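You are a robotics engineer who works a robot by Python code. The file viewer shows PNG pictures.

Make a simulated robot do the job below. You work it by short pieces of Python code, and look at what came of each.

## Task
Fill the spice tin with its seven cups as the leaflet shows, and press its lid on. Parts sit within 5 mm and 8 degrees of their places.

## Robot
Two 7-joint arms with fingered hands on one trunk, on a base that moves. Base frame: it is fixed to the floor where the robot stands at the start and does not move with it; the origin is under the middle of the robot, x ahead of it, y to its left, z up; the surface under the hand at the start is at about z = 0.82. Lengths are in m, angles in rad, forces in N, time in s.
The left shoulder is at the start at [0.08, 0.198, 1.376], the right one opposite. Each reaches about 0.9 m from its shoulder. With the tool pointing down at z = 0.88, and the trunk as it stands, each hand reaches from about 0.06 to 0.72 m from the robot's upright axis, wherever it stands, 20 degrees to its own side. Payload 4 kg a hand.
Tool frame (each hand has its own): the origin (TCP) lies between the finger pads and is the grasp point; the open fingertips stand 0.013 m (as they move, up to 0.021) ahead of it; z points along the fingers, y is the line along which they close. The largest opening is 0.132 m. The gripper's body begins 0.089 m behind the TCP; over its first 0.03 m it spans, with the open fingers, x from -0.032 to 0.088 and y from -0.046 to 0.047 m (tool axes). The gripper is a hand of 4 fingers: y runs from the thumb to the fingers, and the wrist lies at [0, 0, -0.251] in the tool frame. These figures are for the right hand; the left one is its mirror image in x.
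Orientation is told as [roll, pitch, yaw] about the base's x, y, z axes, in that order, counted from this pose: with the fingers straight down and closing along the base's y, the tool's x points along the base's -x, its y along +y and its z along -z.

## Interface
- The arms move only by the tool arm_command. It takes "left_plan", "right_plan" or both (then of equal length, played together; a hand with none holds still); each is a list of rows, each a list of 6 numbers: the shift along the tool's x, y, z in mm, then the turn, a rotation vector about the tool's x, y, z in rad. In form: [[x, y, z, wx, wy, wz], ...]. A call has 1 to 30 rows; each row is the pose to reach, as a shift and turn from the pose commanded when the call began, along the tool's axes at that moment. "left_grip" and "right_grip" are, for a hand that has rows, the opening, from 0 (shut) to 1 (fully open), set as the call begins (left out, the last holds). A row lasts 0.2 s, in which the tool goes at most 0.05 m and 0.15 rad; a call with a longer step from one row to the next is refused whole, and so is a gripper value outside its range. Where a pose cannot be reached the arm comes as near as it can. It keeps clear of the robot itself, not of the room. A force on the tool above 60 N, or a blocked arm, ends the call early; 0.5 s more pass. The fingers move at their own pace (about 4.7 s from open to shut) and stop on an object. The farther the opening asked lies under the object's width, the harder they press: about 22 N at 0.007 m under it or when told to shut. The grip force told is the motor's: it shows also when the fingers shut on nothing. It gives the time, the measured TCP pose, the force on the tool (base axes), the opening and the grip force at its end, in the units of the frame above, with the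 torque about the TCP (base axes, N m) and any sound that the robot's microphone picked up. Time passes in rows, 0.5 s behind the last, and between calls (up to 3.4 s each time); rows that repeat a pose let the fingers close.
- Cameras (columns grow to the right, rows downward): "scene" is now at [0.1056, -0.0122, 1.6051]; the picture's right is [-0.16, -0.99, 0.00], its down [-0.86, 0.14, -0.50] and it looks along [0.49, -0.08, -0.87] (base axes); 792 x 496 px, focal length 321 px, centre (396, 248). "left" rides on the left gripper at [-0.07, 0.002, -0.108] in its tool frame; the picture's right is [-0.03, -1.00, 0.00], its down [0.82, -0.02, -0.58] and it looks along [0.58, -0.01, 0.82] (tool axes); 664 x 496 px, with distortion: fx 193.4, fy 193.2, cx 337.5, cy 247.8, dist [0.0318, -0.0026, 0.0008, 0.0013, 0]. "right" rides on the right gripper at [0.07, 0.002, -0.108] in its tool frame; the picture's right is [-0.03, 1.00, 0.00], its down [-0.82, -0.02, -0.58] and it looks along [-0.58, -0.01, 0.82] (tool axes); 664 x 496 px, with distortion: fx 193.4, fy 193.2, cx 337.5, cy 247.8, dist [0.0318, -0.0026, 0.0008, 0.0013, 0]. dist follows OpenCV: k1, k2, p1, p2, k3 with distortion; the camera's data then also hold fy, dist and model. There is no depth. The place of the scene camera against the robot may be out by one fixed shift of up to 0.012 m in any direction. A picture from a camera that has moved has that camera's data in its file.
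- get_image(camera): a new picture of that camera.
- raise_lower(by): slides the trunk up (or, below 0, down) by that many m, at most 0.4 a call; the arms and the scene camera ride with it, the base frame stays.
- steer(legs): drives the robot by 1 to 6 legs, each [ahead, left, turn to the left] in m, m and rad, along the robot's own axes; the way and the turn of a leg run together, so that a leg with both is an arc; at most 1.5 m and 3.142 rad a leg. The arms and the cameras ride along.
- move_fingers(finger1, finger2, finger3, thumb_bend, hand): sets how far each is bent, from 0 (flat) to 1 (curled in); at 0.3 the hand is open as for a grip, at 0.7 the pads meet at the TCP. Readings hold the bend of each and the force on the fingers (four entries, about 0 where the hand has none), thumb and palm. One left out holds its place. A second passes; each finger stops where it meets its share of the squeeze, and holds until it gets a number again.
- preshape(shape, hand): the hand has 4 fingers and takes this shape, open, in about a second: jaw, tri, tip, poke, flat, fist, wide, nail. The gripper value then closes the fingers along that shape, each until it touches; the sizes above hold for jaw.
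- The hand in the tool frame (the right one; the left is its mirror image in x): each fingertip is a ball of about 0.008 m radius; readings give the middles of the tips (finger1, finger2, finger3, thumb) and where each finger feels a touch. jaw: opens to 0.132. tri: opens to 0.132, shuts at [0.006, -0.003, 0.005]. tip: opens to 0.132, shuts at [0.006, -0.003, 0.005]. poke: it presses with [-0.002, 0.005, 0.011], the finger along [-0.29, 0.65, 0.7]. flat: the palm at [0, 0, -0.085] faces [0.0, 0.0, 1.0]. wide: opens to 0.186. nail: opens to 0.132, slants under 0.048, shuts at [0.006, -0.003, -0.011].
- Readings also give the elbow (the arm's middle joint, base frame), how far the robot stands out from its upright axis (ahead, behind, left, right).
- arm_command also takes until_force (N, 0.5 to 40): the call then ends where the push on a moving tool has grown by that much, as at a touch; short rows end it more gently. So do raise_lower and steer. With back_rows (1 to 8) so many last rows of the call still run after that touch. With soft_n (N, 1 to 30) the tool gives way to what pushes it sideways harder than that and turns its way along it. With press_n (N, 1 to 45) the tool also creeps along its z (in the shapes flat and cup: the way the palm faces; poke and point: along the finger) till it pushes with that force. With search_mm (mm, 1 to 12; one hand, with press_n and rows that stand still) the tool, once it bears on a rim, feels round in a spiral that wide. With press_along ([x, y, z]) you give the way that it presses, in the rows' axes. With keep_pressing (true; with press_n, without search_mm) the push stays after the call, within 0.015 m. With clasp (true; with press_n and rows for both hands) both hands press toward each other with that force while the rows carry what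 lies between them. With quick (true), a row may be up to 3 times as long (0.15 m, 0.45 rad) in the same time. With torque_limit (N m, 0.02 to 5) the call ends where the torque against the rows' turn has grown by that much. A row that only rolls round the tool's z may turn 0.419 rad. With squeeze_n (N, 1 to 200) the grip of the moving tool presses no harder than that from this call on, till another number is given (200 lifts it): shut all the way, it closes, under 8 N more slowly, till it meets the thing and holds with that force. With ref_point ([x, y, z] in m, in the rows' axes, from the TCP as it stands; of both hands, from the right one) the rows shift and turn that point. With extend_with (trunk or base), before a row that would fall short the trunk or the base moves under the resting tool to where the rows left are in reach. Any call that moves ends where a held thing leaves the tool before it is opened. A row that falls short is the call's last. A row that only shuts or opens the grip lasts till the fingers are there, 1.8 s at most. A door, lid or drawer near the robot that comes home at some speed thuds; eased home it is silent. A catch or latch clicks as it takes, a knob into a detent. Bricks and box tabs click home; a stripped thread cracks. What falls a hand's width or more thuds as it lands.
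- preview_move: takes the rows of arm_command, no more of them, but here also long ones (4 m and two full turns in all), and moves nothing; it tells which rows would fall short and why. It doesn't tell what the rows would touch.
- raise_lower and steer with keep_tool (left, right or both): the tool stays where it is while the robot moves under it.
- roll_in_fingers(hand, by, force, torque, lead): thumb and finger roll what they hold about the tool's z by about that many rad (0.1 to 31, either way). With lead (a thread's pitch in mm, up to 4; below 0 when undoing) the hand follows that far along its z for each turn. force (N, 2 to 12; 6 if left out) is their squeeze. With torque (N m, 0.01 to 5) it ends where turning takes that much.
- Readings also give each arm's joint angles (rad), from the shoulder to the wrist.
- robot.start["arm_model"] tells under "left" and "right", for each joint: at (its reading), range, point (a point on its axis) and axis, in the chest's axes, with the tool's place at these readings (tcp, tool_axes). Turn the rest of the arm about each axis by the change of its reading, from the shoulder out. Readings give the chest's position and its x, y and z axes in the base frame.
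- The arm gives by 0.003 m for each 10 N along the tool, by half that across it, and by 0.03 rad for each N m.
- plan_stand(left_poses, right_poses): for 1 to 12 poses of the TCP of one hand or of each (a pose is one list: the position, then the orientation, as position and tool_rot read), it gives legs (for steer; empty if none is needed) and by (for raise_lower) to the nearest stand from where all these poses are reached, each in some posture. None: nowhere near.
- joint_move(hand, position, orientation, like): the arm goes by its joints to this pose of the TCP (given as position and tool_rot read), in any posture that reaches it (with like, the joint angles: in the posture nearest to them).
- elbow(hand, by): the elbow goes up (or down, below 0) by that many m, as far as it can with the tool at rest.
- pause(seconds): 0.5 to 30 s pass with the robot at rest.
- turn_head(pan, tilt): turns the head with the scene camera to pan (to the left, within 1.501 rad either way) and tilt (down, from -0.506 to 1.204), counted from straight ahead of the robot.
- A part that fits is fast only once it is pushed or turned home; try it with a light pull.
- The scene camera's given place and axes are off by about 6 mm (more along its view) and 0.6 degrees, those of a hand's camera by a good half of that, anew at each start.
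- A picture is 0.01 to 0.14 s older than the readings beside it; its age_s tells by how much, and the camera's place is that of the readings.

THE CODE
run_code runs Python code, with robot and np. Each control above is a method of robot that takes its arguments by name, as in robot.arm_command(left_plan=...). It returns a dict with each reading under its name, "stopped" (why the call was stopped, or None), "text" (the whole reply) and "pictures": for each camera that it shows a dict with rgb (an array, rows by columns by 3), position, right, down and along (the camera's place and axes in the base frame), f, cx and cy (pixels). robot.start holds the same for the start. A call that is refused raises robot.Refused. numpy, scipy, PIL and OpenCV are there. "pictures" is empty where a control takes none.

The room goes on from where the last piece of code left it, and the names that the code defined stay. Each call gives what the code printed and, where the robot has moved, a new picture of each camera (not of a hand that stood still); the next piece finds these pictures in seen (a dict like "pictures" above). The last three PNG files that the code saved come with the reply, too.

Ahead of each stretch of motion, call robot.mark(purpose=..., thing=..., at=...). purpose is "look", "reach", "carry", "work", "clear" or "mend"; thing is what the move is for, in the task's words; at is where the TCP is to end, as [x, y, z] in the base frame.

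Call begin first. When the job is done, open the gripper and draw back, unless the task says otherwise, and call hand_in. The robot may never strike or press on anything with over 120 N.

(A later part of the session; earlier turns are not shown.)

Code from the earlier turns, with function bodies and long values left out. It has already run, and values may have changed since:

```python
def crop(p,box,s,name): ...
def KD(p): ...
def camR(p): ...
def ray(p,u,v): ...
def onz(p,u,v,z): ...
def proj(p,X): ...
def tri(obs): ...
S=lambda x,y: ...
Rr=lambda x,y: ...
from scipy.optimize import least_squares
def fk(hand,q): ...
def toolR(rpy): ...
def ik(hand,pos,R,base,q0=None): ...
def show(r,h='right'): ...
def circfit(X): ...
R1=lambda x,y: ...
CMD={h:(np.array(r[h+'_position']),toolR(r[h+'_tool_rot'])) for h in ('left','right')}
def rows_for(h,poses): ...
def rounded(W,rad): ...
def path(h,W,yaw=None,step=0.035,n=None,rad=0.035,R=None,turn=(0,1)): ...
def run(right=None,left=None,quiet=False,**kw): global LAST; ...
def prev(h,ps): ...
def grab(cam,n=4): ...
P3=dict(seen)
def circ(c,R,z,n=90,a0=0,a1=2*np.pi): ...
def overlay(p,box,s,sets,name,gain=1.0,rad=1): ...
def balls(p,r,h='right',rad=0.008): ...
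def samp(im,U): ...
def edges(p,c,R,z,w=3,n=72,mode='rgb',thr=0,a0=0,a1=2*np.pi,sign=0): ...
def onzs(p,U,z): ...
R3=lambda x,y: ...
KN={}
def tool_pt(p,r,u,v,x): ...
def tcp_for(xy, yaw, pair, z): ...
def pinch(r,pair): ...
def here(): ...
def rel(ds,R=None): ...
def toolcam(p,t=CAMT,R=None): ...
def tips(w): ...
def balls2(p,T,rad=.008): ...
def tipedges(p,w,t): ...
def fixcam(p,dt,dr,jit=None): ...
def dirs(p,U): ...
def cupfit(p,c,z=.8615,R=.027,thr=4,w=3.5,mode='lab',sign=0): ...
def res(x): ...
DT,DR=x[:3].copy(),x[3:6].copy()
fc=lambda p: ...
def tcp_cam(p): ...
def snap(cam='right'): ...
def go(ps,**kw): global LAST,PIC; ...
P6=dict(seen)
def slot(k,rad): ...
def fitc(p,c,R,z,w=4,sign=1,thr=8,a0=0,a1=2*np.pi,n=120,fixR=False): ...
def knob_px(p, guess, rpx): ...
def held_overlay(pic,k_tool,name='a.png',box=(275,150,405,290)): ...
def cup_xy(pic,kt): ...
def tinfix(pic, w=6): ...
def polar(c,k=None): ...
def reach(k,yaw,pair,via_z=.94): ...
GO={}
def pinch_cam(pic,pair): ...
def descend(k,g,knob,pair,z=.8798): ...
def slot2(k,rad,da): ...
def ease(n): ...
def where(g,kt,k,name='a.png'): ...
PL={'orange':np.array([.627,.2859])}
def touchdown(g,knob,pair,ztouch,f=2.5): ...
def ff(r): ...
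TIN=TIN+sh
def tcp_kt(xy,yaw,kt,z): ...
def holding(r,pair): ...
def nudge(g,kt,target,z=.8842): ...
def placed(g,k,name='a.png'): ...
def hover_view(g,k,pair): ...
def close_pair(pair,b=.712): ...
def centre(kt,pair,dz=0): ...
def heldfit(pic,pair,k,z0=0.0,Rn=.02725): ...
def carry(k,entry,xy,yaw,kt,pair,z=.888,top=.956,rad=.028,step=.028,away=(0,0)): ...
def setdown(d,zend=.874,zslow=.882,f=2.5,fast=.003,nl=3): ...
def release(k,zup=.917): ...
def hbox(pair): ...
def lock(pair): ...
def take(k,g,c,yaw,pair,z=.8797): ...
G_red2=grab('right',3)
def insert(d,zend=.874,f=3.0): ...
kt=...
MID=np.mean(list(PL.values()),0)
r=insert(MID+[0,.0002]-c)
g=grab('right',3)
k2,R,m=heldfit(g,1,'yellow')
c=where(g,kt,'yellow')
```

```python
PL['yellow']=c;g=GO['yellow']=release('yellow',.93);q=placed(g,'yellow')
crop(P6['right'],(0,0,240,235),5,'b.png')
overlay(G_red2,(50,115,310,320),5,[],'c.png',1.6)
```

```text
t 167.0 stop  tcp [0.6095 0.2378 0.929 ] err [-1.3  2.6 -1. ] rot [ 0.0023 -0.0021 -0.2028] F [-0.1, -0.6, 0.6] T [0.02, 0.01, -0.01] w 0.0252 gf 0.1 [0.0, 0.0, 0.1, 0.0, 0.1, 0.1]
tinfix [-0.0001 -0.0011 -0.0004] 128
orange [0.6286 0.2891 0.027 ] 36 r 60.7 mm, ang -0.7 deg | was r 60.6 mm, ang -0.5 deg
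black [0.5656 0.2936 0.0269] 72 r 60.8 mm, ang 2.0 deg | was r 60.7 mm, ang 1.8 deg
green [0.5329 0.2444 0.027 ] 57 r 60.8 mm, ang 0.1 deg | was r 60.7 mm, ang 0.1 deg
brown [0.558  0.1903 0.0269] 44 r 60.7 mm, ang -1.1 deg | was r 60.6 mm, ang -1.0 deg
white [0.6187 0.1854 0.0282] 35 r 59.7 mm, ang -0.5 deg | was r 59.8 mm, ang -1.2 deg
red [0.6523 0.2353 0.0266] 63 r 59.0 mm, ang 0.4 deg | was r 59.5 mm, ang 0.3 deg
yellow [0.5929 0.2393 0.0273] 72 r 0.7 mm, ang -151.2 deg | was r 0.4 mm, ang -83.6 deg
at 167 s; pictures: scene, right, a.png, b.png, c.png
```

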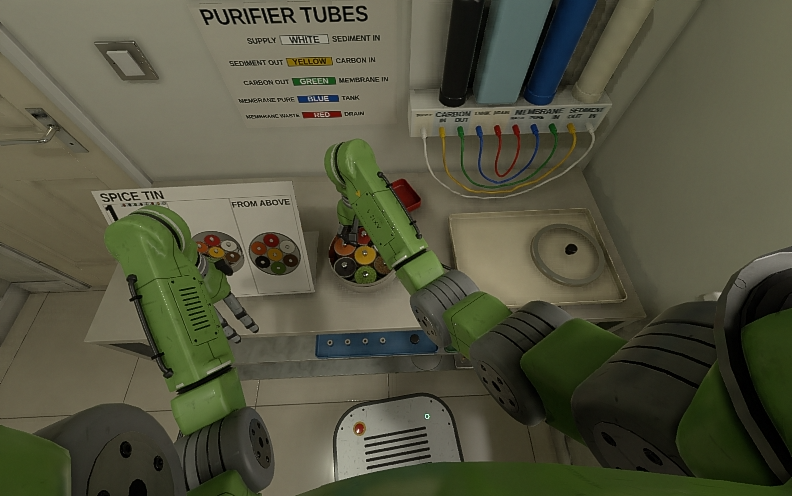

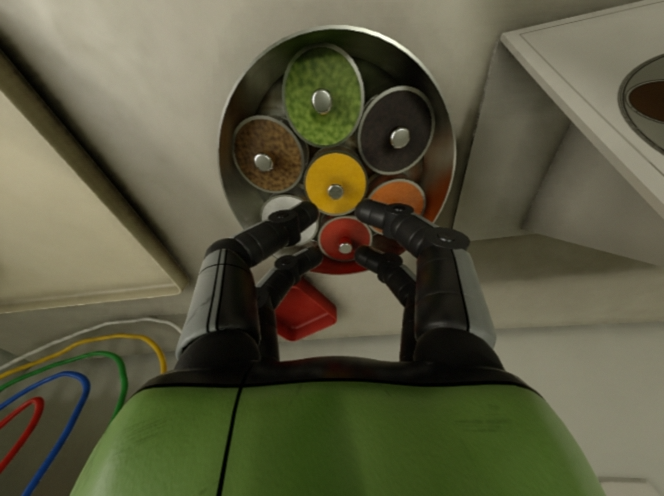

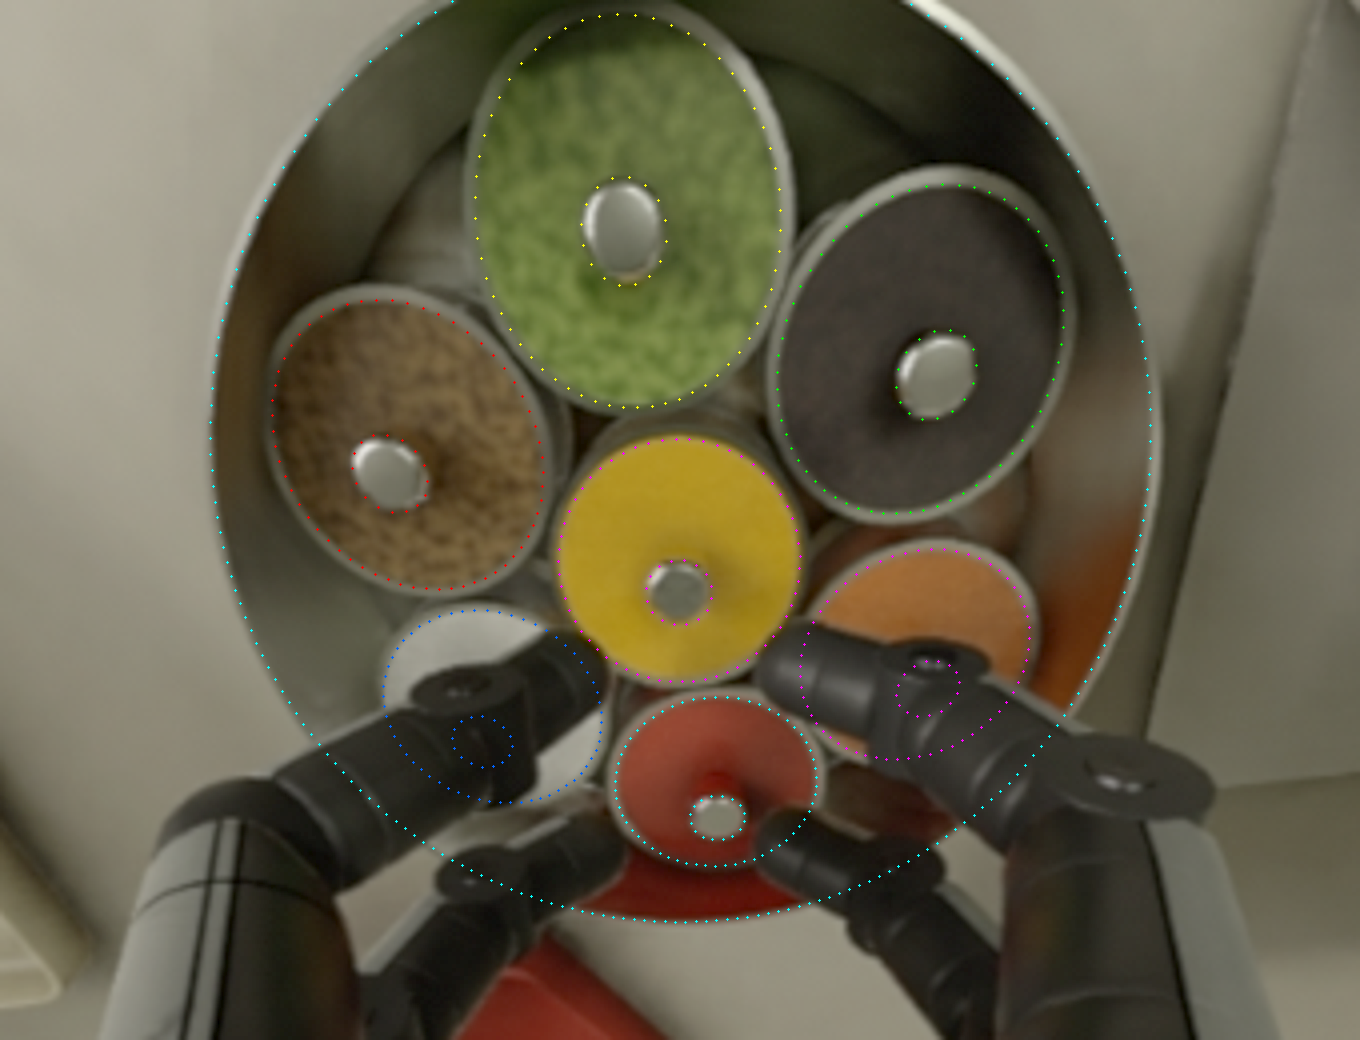

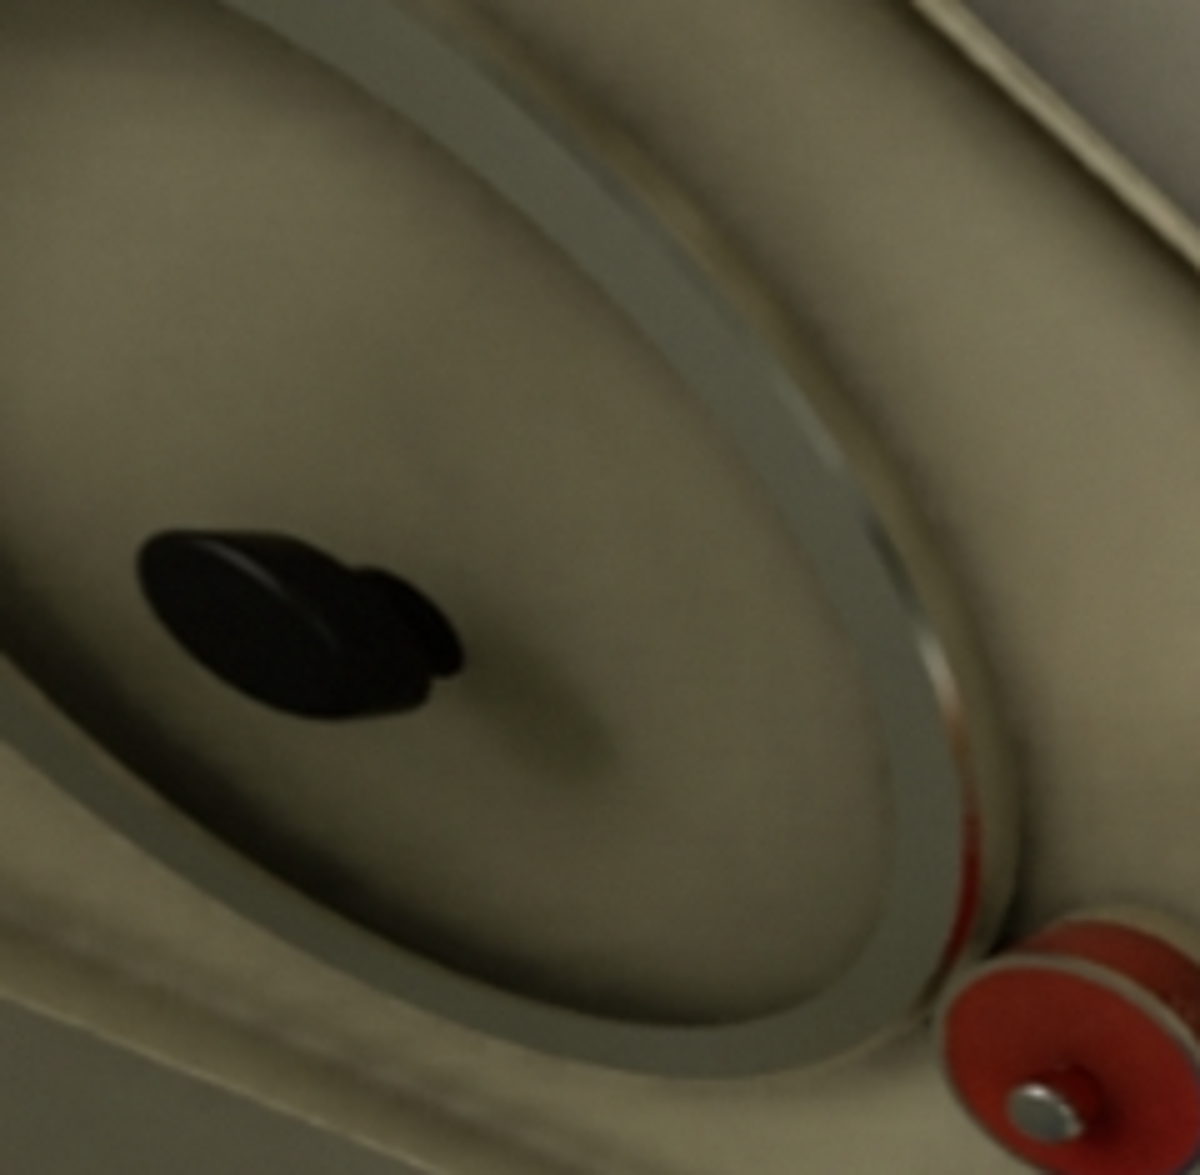

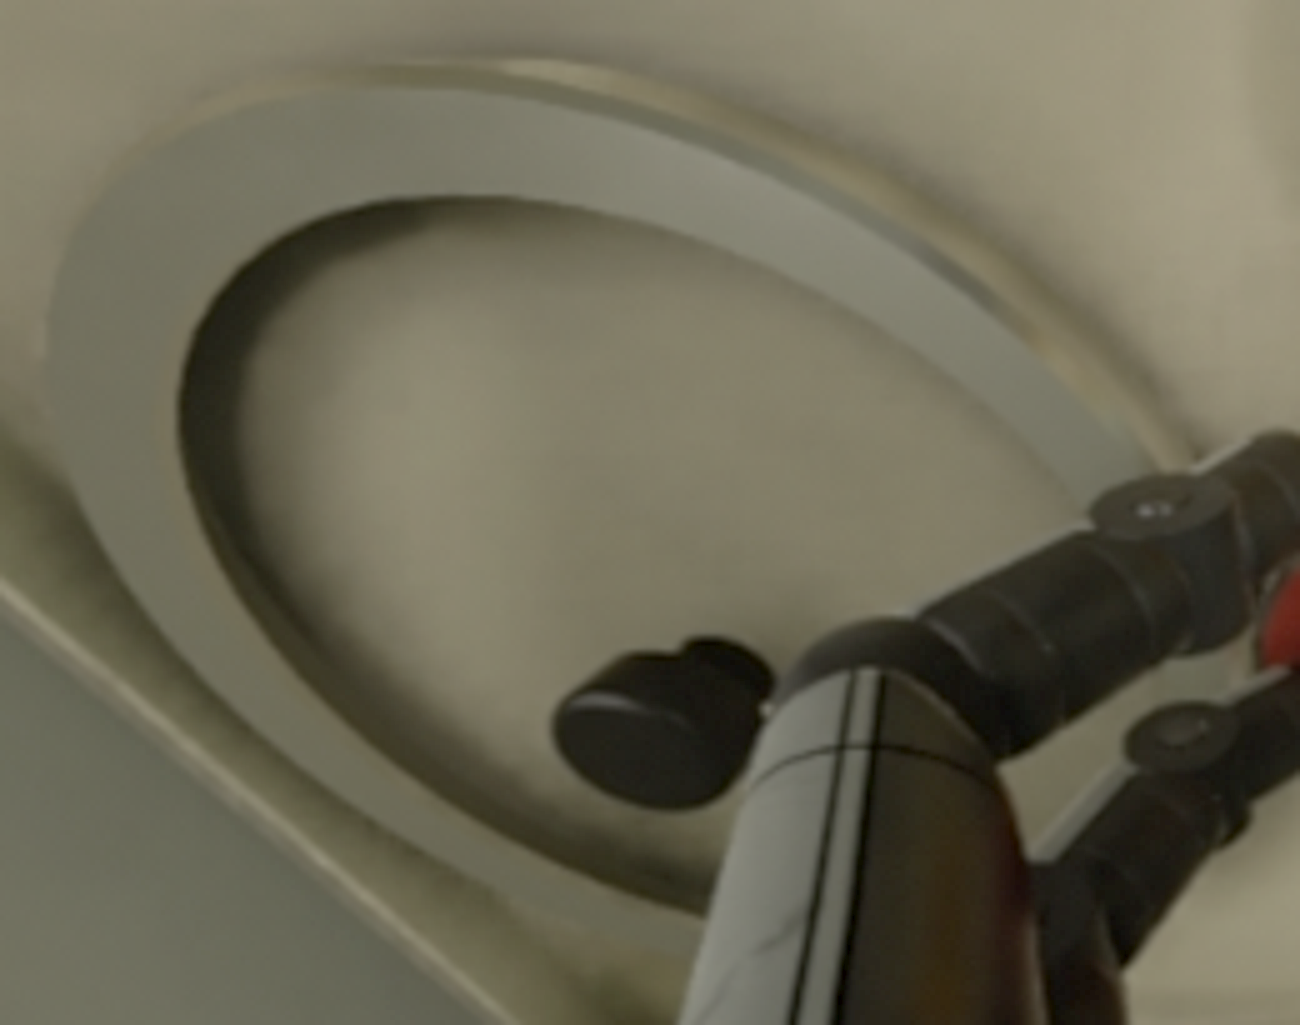

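```python
pa,pb,pc=fc(P6['right']),fc(G_red2),fc(P3['right'])
ia=np.array([(230,5),(400,118),(620,305),(780,510),(880,750),(880,920),(800,1005),(700,1027),(500,990),(300,895),(100,750),(5,660)])/5
ib=np.array([(178,400),(215,295),(330,213),(480,196),(680,232),(900,345),(1070,490),(215,560),(350,735),(520,850),(690,915)])/5+[50,115]
oa=np.array([(700,1080),(500,1045),(300,955),(10,750),(850,1050)])/5
ob=np.array([(45,370),(75,490),(200,680),(400,840),(90,220)])/5+[50,115]
for z in (.836,.84,.844,.848): print(z,circfit(onzs(pa,ia,z)),circfit(onzs(pb,ib,z)))
top=tri([(pa,250/5,625/5),(pb,50+640/5,115+750/5),(pc,119,245.5)]);print(top)
```

```text
0.836 (array([ 0.5304, -0.3151]), np.float64(0.08206995435679261), np.float64(0.0006558319750723799)) (array([ 0.529 , -0.3159]), np.float64(0.08237991337615012), np.float64(0.00047924758525531055))
0.84 (array([ 0.5278, -0.3116]), np.float64(0.08063556105174605), np.float64(0.0006443695464448148)) (array([ 0.5271, -0.3118]), np.float64(0.08025896802258362), np.float64(0.00046690892286182123))
0.844 (array([ 0.5252, -0.3081]), np.float64(0.07920116774669582), np.float64(0.0006329071178172815)) (array([ 0.5251, -0.3077]), np.float64(0.07813802266901952), np.float64(0.0004545702604683217))
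0.848 (array([ 0.5227, -0.3046]), np.float64(0.07776677444164708), np.float64(0.0006214446891897207)) (array([ 0.5232, -0.3036]), np.float64(0.07601707731545586), np.float64(0.00044223159807482666))
(array([ 0.5256, -0.3107,  0.8655]), [np.float64(0.7), np.float64(0.9), np.float64(1.5)])
at 167 s; pictures: none, as the robot has not moved
```

```python
LID=np.array([.5263,-.3103]);ZL=.8415
print(np.linalg.norm(onzs(pa,oa,ZL)[:,:2]-LID,axis=1),np.linalg.norm(onzs(pb,ob,ZL)[:,:2]-LID,axis=1))
def knobsets(c): return [circ(c,.014,.8655,40),circ(c,.014,.851,40),circ(c,.0095,.8415,30)]
overlay(pa,(15,90,115,160),12,knobsets(LID),'a.png',2.2)
overlay(pb,(145,225,225,290),12,knobsets(LID),'b.png',2.2)
overlay(pa,(0,0,240,235),5,[circ(LID,.0797,ZL,150),circ(LID,.095,ZL,150),circ(LID,.097,.825,150)],'c.png',1.6)
```

```text
[0.0952 0.0972 0.0974 0.0969 0.0939] [0.094  0.0945 0.0961 0.0971 0.0927]
at 167 s; pictures: a.png, b.png, c.png
```

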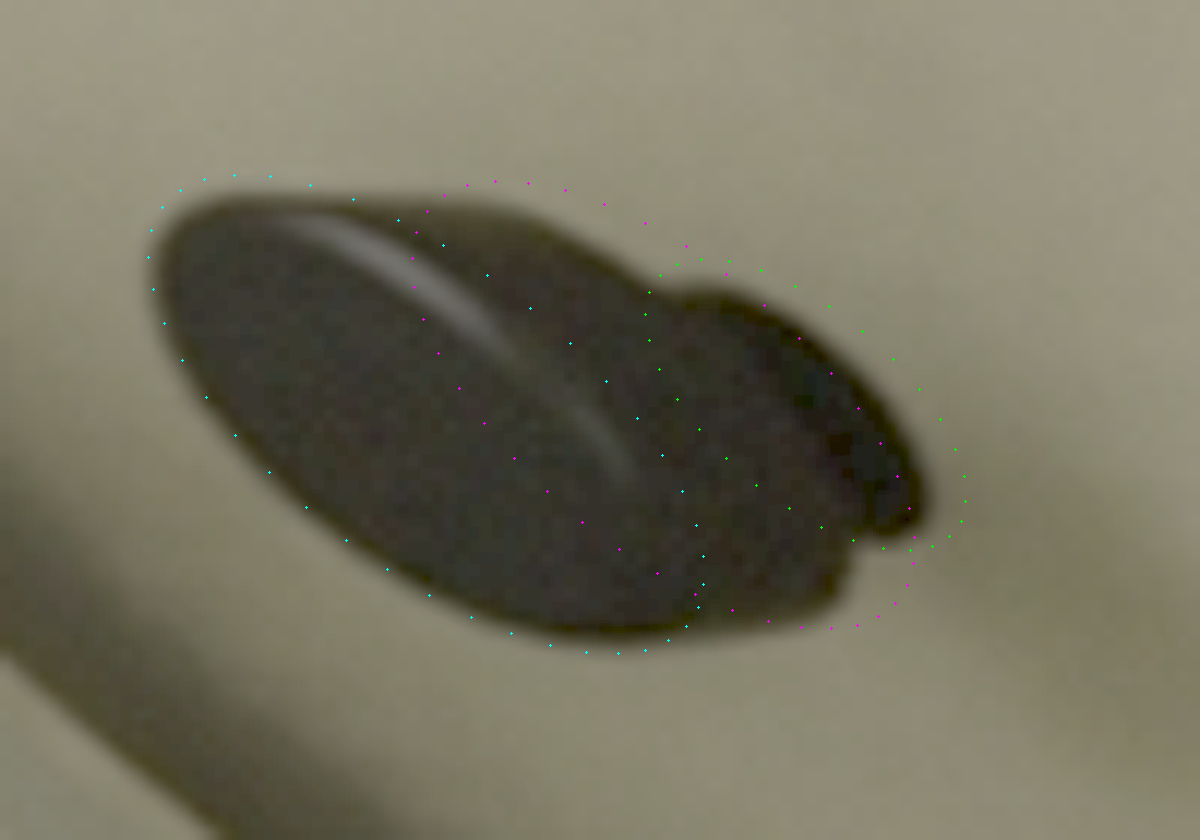

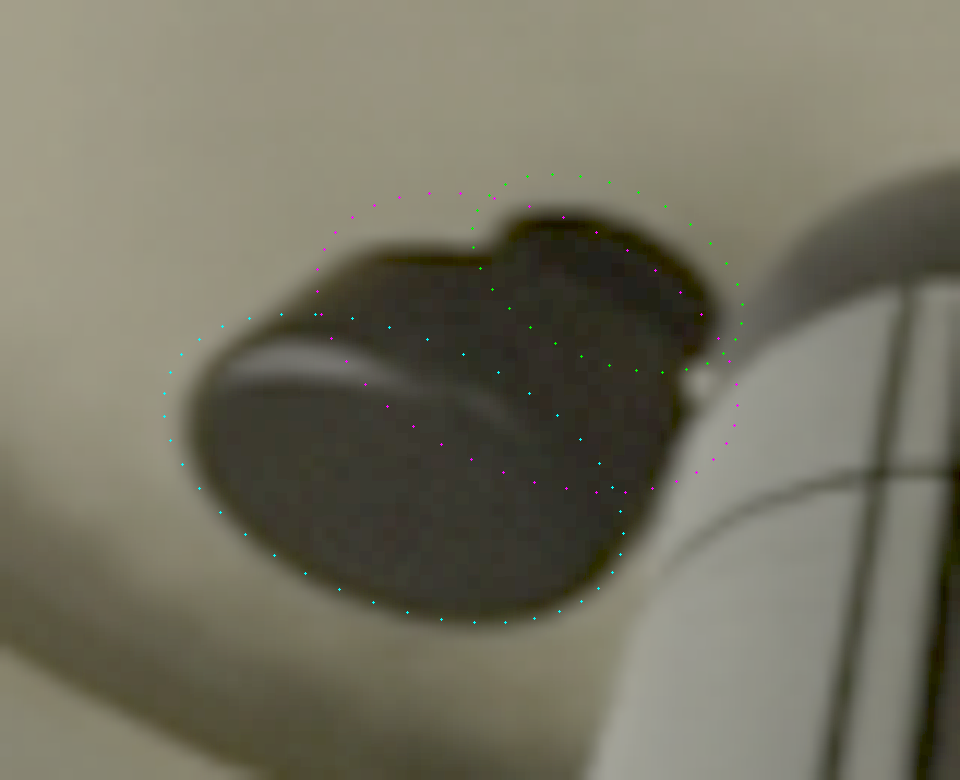

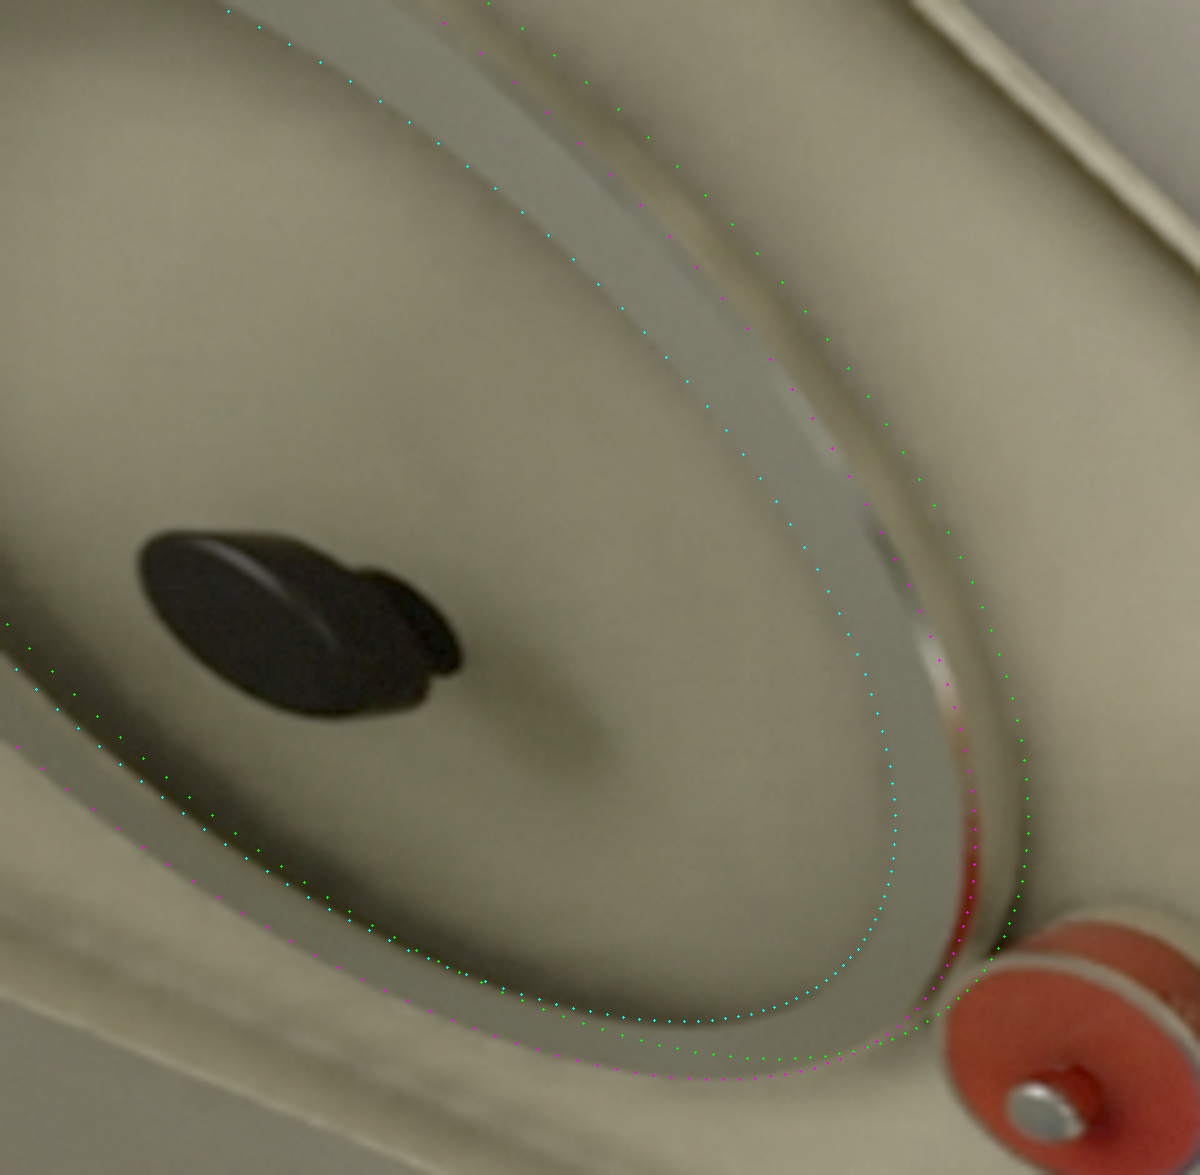

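```python
LID=np.array([.5258,-.3098]);ZL=.8425
tg=tcp_for(LID,-.2,1,.89);p0=CMD['right'][0]
a=p0+(tg-p0)*.2;a[2]=.945;b=p0+(tg-p0)*.94;b[2]=.935
ps=path('right',[a,b,tg],yaw=-.2,step=.045,rad=.06);t=prev('right',ps);print(t)
if 'short' not in t:
    robot.mark(purpose='reach',thing='lid',at=tg.tolist())
    r=go(ps,right_grip=.28);g=grab('right',3);p=fc(g)
    overlay(p,(190,20,480,290),4.5,[circ(LID,.079,ZL,150),circ(LID,.095,ZL,150),circ(LID,.013,.8655,30)],'a.png',1.6)
```

```text
every row is in reach
t 171.7 stop  tcp [ 0.5432 -0.3117  0.8888] err [-0.3  1.6 -1.2] rot [ 0.0021  0.0016 -0.2018] F [-0.1, 0.0, -0.2] T [-0.01, 0.02, -0.07] w 0.0387 gf 0.1 [0.0, 0.1, 0.1, 0.0, 0.0, 0.0]
at 172 s; pictures: scene, right, a.png
```

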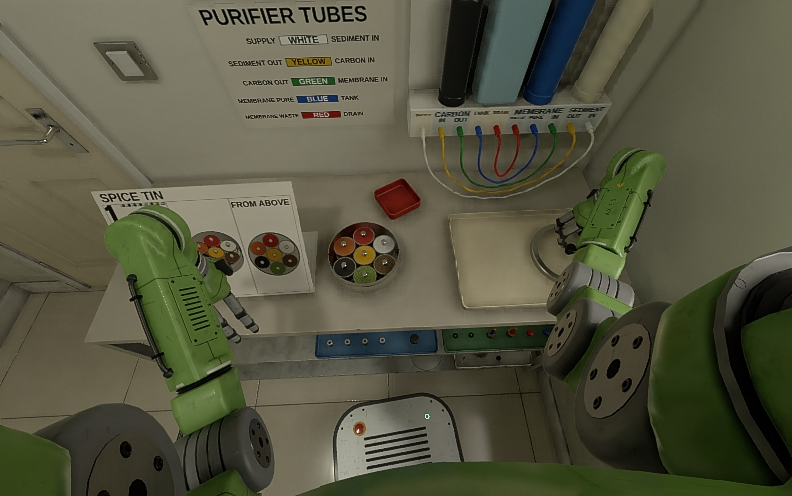

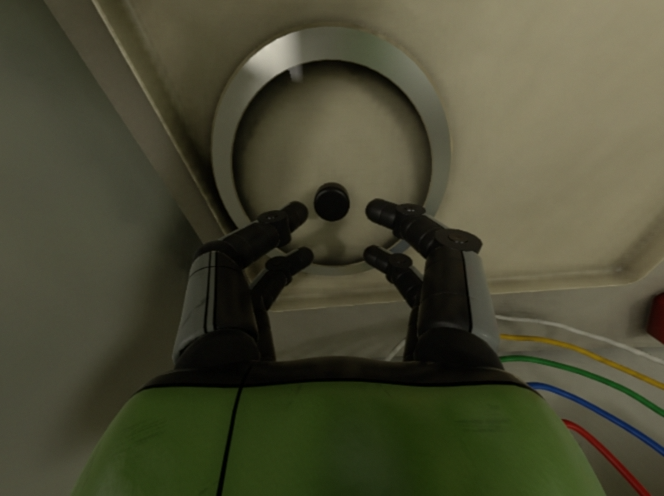

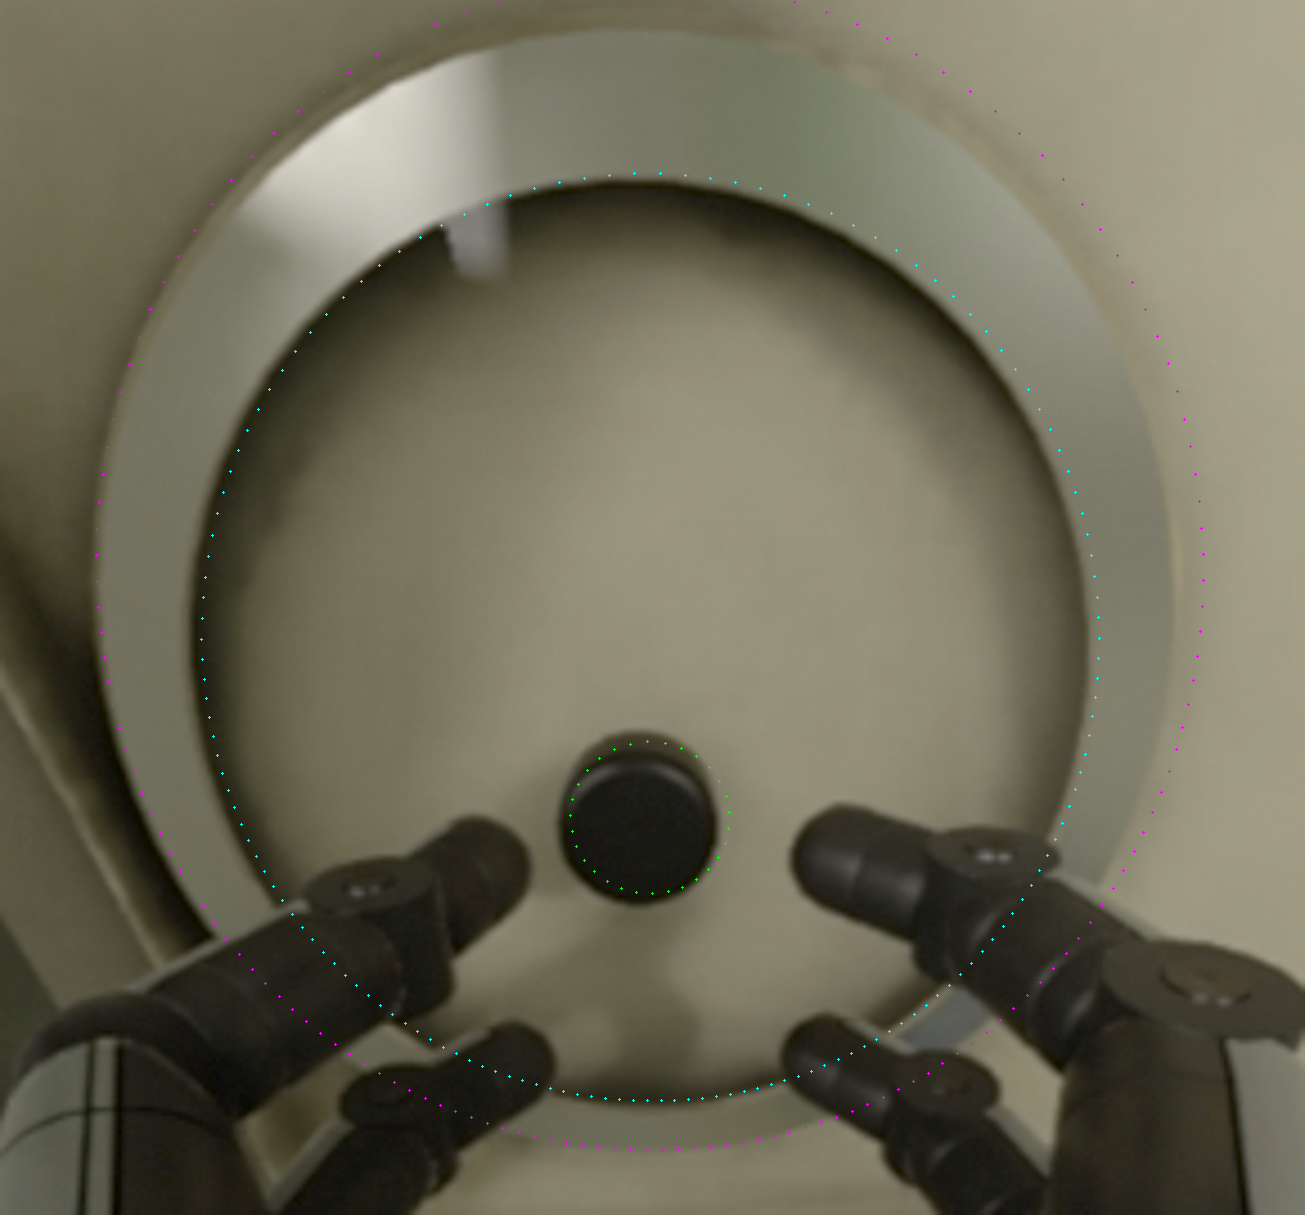

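```python
x,n,e=fitc(p,LID,.079,ZL,w=5,n=180);print(x,n);RW=x[2];LID=x[:2]
def lidfit(pic,z0,c0=(.018,0),tilt=False):
    q=fixcam(toolcam(pic),DT,DR);x,n,e=fitc(q,c0,RW,z0,w=7,n=180)
    D=dirs(q,e);o=q['position']
    def f(v):
        nn=np.array([v[3],v[4],1.]);C=v[:3];X=o+D*((C-o)@nn/(D@nn))[:,None]
        return np.r_[1000*(np.linalg.norm(X-C,axis=1)-RW)/.3,v[3:]/(.05 if tilt else 1e-4)]
    v=least_squares(f,np.r_[x[:2],z0,0,0],x_scale=.001,loss='soft_l1').x;return v,n
d=LID-pinch_cam(g,1)[:2];dz=.861-tcp_cam(g)[0][2];print(d,dz)
robot.mark(purpose='reach',thing='lid',at=tcp_for(LID,-.2,1,.861).tolist())
r=go(rel([np.r_[d*a,dz*b] for a,b in ((.6,.15),(1,.42),(1,.72),(1,.92),(1,1))]))
g=grab('right',3);v,n=lidfit(g,tcp_cam(g)[0][2]-ZL);print(v,n,lidfit(g,v[2],v[:2],True))
q=fixcam(toolcam(g),DT,DR);overlay(q,(170,0,500,300),4,[circ(v,RW,v[2],150),circ(v,.013,v[2]-.0235,30)],'a.png',1.6)
```

```text
[ 0.5263 -0.312   0.0795] 136
[ 0.0007 -0.0039] -0.02778245913676769
t 173.2 stop  tcp [ 0.5445 -0.3153  0.8614] err [ 0.3  1.9 -0.8] rot [ 0.0034  0.0014 -0.2038] F [-0.4, 0.0, -0.3] T [0.0, -0.02, 0.02] w 0.0387 gf 0.2 [0.0, 0.0, 0.1, 0.0, 0.0, 0.0]
[ 0.0185  0.0001  0.0193 -0.      0.    ] 139 (array([ 0.0186,  0.    ,  0.0193, -0.003 ,  0.0022]), 139)
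at 173 s; pictures: scene, right, a.png
```

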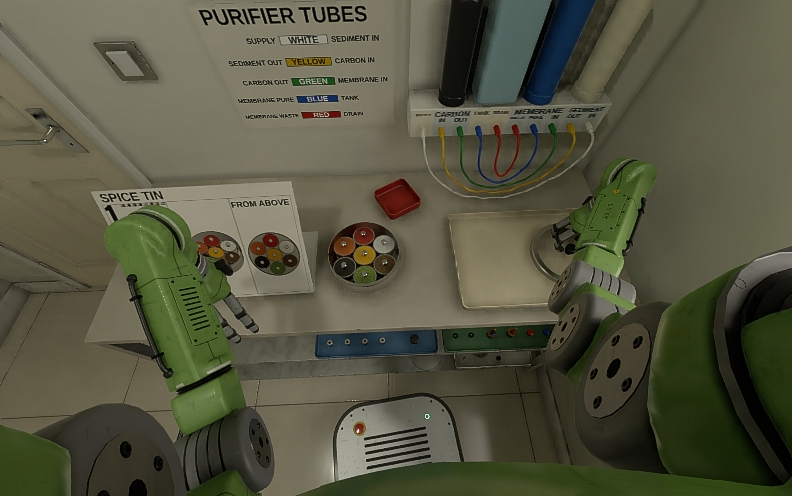

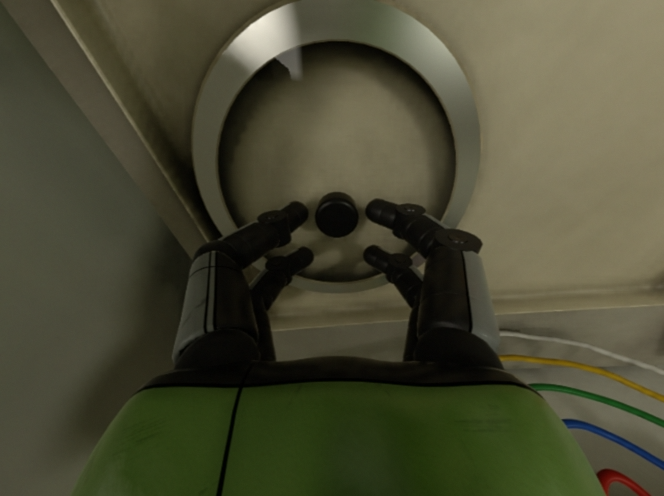

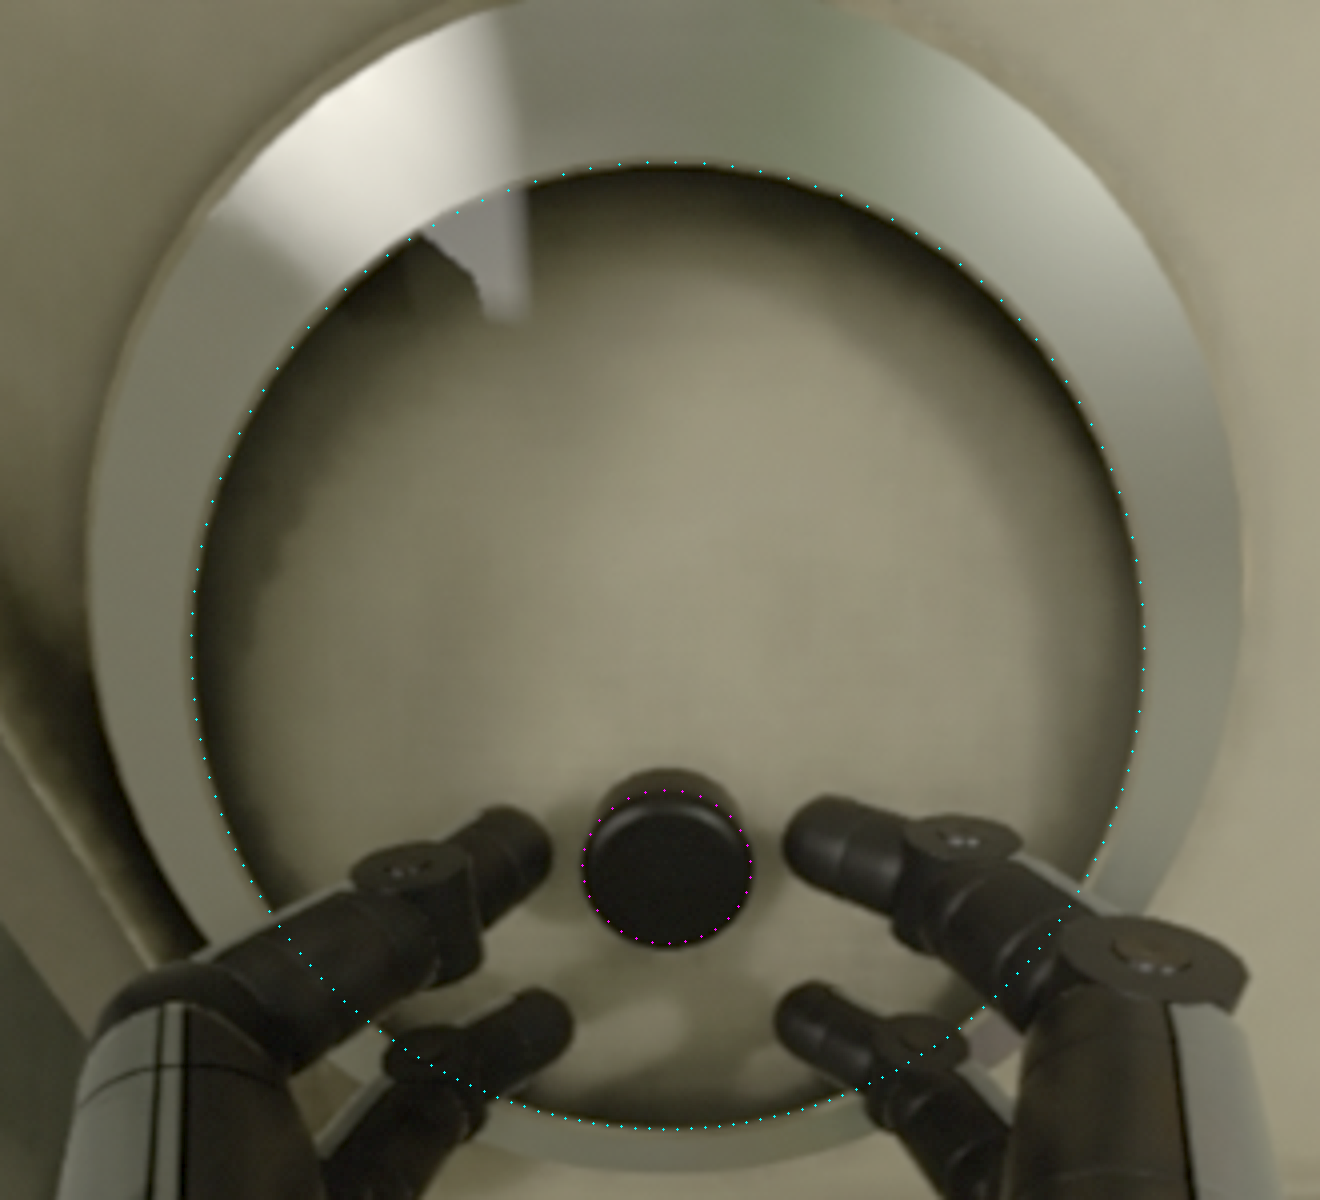

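```python
r=go(rel([[-.0003,0,0]]*3),right_grip=.14);ff(r)
r=robot.move_fingers(finger2=.62,finger3=.62,hand='right');ff(r)
g=grab('right',3);print(lidfit(g,v[2],v[:2],True));v,n=lidfit(g,v[2],v[:2],True)
q=fixcam(toolcam(g),DT,DR);overlay(q,(270,160,410,290),8,[circ(v,RW,v[2],150),circ(v,.013,v[2]-.024,30)],'a.png',2)
```

```text
t 175.1 stop  tcp [ 0.5443 -0.3177  0.8619] err [ 0.4 -0.4 -0.3] rot [ 0.0007  0.     -0.2014] F [-0.4, 1.0, 0.8] T [0.0, -0.01, 0.05] w 0.0191 gf 6.4 [9.6, 0.0, 0.0, 0.1, 9.9, 0.1]
  + left_mean force [-0.17, 0.04, -0.01]
  + right_mean force [-0.61, -0.17, 0.58]
  + right_touch [[0.0168, 0.0146, 0.0052], None, None, [0.0178, -0.0122, 0.0062]]
175.1 w 0.0191 gf 6.4 [0.63, 0.72, 0.72, 0.64] [9.6, 0.0, 0.0, 0.1, 9.9] F [-0.61, -0.17, 0.58] [[0.0174, 0.02, 0.0047], [-0.0177, 0.0062, 0.0017], [-0.0176, -0.0056, 0.0011], [0.0183, -0.0185, 0.0053]] [[0.0168, 0.0146, 0.0052], [0.0178, -0.0122, 0.0062]]
176.0 w 0.0232 gf 5.8 [0.63, 0.62, 0.62, 0.64] [5.9, 0.0, 0.0, 0.0, 6.2] F [-0.41, -0.01, 1.29] [[0.0174, 0.02, 0.0047], [-0.0184, 0.0215, 0.0044], [-0.0173, -0.0205, 0.0061], [0.0183, -0.0185, 0.0053]] [[0.0176, 0.0151, 0.0061], [0.0176, -0.0132, 0.0056]]
(array([ 0.0178,  0.001 ,  0.0197, -0.0051,  0.0035]), 140)
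at 176 s; pictures: scene, right, a.png
```

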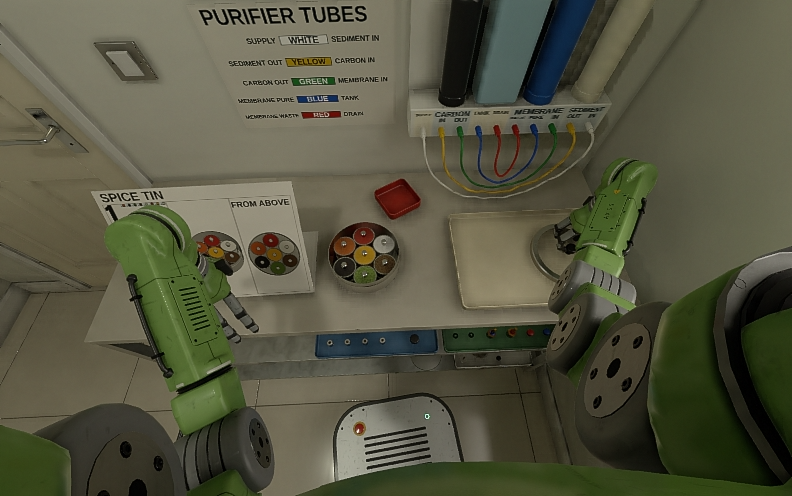

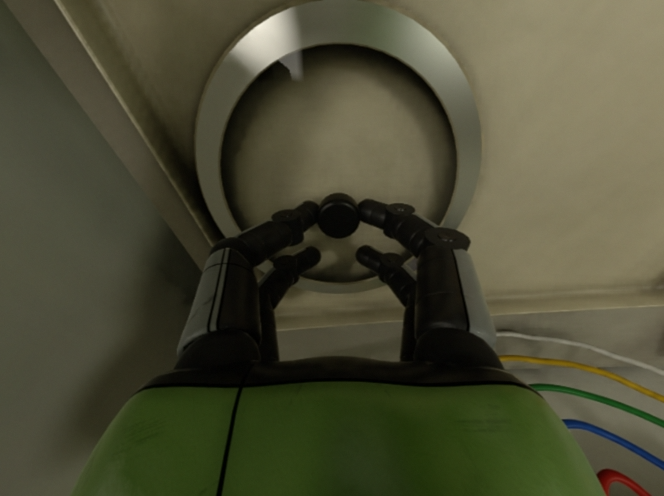

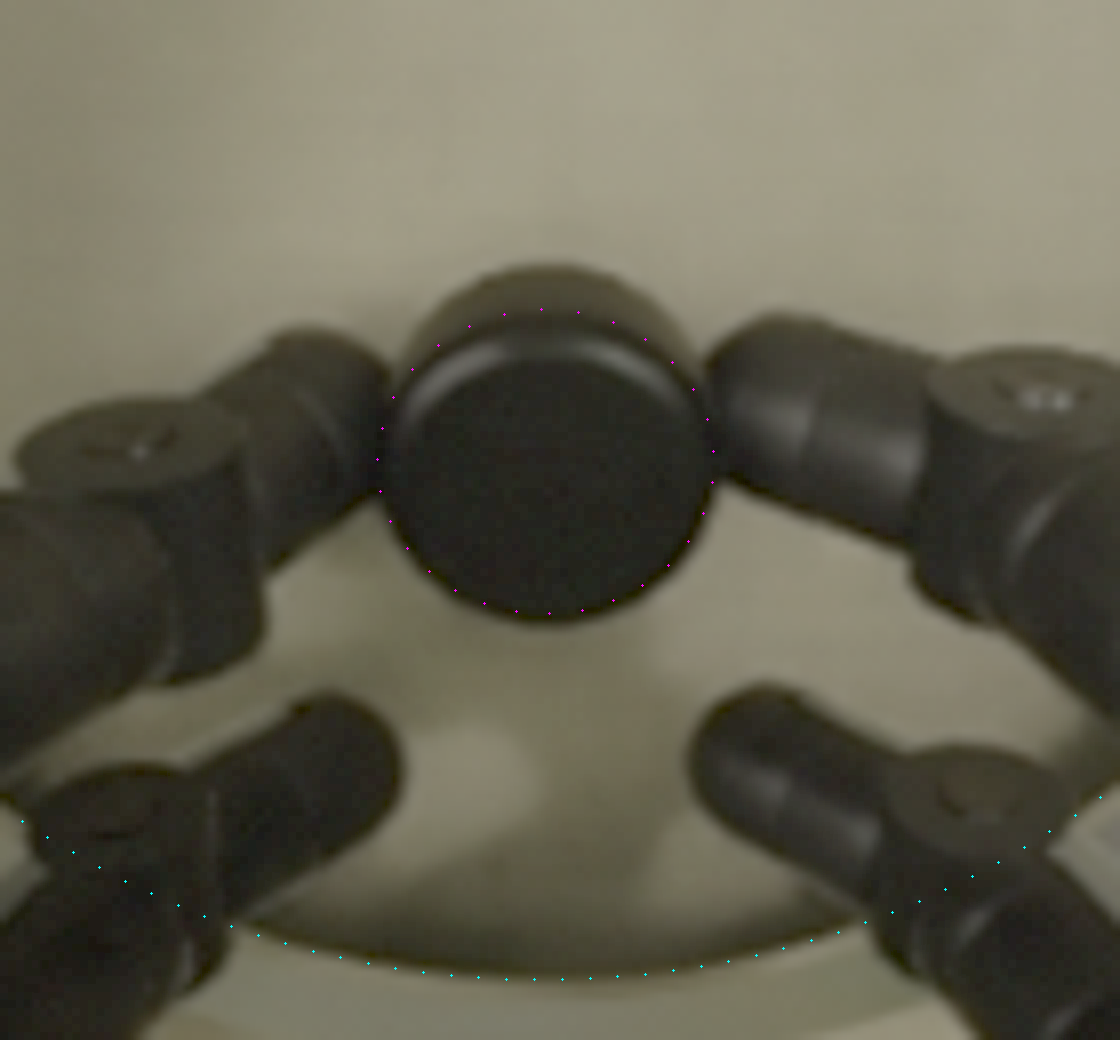

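```python
r=robot.move_fingers(finger1=.68,thumb_bend=.66,hand='right');ff(r)
g=grab('right',3);v,n=lidfit(g,v[2],v[:2],True);print(v,n)
if holding(r,1) and min(r['right_finger forces'][0],r['right_finger forces'][4])>8.5 and np.abs(v[3:]).max()<.02:
    robot.mark(purpose='carry',thing='lid',at=tcp_for(TIN,-.2,1,.907).tolist())
    r=go(rel([[0,0,.002],[0,.001,.007],[0,.002,.014]]));ff(r)
    g=grab('right',3);v,n=lidfit(g,v[2],v[:2],True);print(v,n)
```

```text
177.2 w 0.0232 gf 7.3 [0.57, 0.62, 0.62, 0.67] [6.3, 0.1, 0.0, 0.1, 7.6] F [-0.51, -1.69, 2.55] [[0.0183, 0.0265, 0.0095], [-0.0184, 0.0215, 0.0044], [-0.0173, -0.0205, 0.0061], [0.0181, -0.0109, 0.0037]] [[0.0173, 0.0216, 0.0081], [0.0184, -0.0045, 0.0049]]
[ 0.0179  0.0082  0.0188 -0.0071 -0.0005] 136
at 177 s; pictures: scene
```

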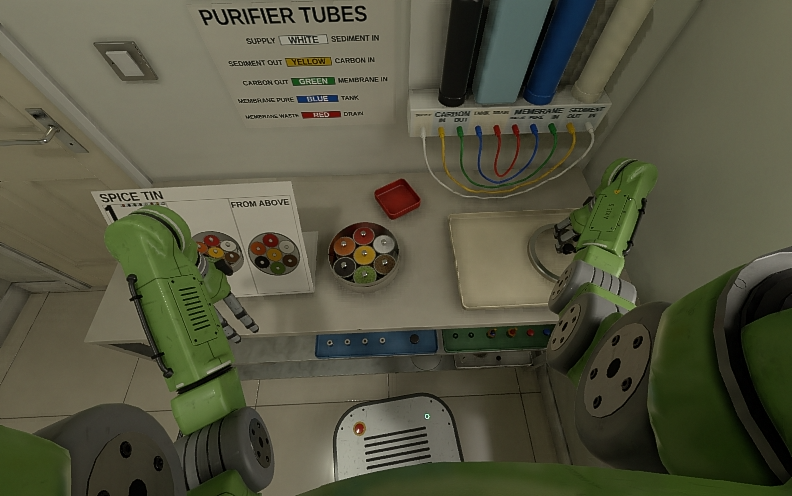

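```python
robot.mark(purpose='mend',thing='lid',at=(CMD['right'][0]+[.0015,.0075,0]).tolist())
d=CMD['right'][1]@np.array([0,.0075,0]);d[2]=0
r=go(rel([d*.2,d*.6,d]),right_grip=.3);ff(r)
g=grab('right',3);v,n=lidfit(g,v[2],(.018,0),True);print(v,n)
if abs(v[0]-.018)<.002 and abs(v[1])<.003 and n>100 and max(r['right_finger forces'])<.5:
    d=CMD['right'][1]@np.array([v[0]-.018,v[1],0]);d[2]=0
    r=go(rel([d]*3),right_grip=.08);ff(r)
    if r['right_grasp_force']>11:
        r=robot.move_fingers(finger2=.62,finger3=.62,hand='right');ff(r)
    g=grab('right',3);v,n=lidfit(g,v[2],(.018,0),True);print(v,n)
q=fixcam(toolcam(g),DT,DR);overlay(q,(270,160,410,290),8,[circ(v,RW,v[2],150),circ(v,.013,v[2]-.024,30)],'a.png',2)
```

```text
t 178.2 stop  tcp [ 0.5451 -0.3088  0.8613] err [-0.3  1.1 -0.9] rot [ 0.002  -0.0007 -0.2022] F [0.0, 0.2, -0.2] T [0.03, 0.01, 0.0] w 0.0367 gf 0.1 [0.0, 0.0, 0.0, 0.1, 0.1, 0.0]
178.2 w 0.0367 gf 0.1 [0.54, 0.57, 0.57, 0.6] [0.0, 0.0, 0.0, 0.1, 0.1] F None [[0.018, 0.0327, 0.0086], [-0.0177, 0.0288, 0.0051], [-0.0177, -0.0289, 0.0057], [0.0194, -0.0241, 0.0054]] []
[ 0.0176  0.0047  0.019  -0.0041  0.0028] 140
at 178 s; pictures: scene, right, a.png
```

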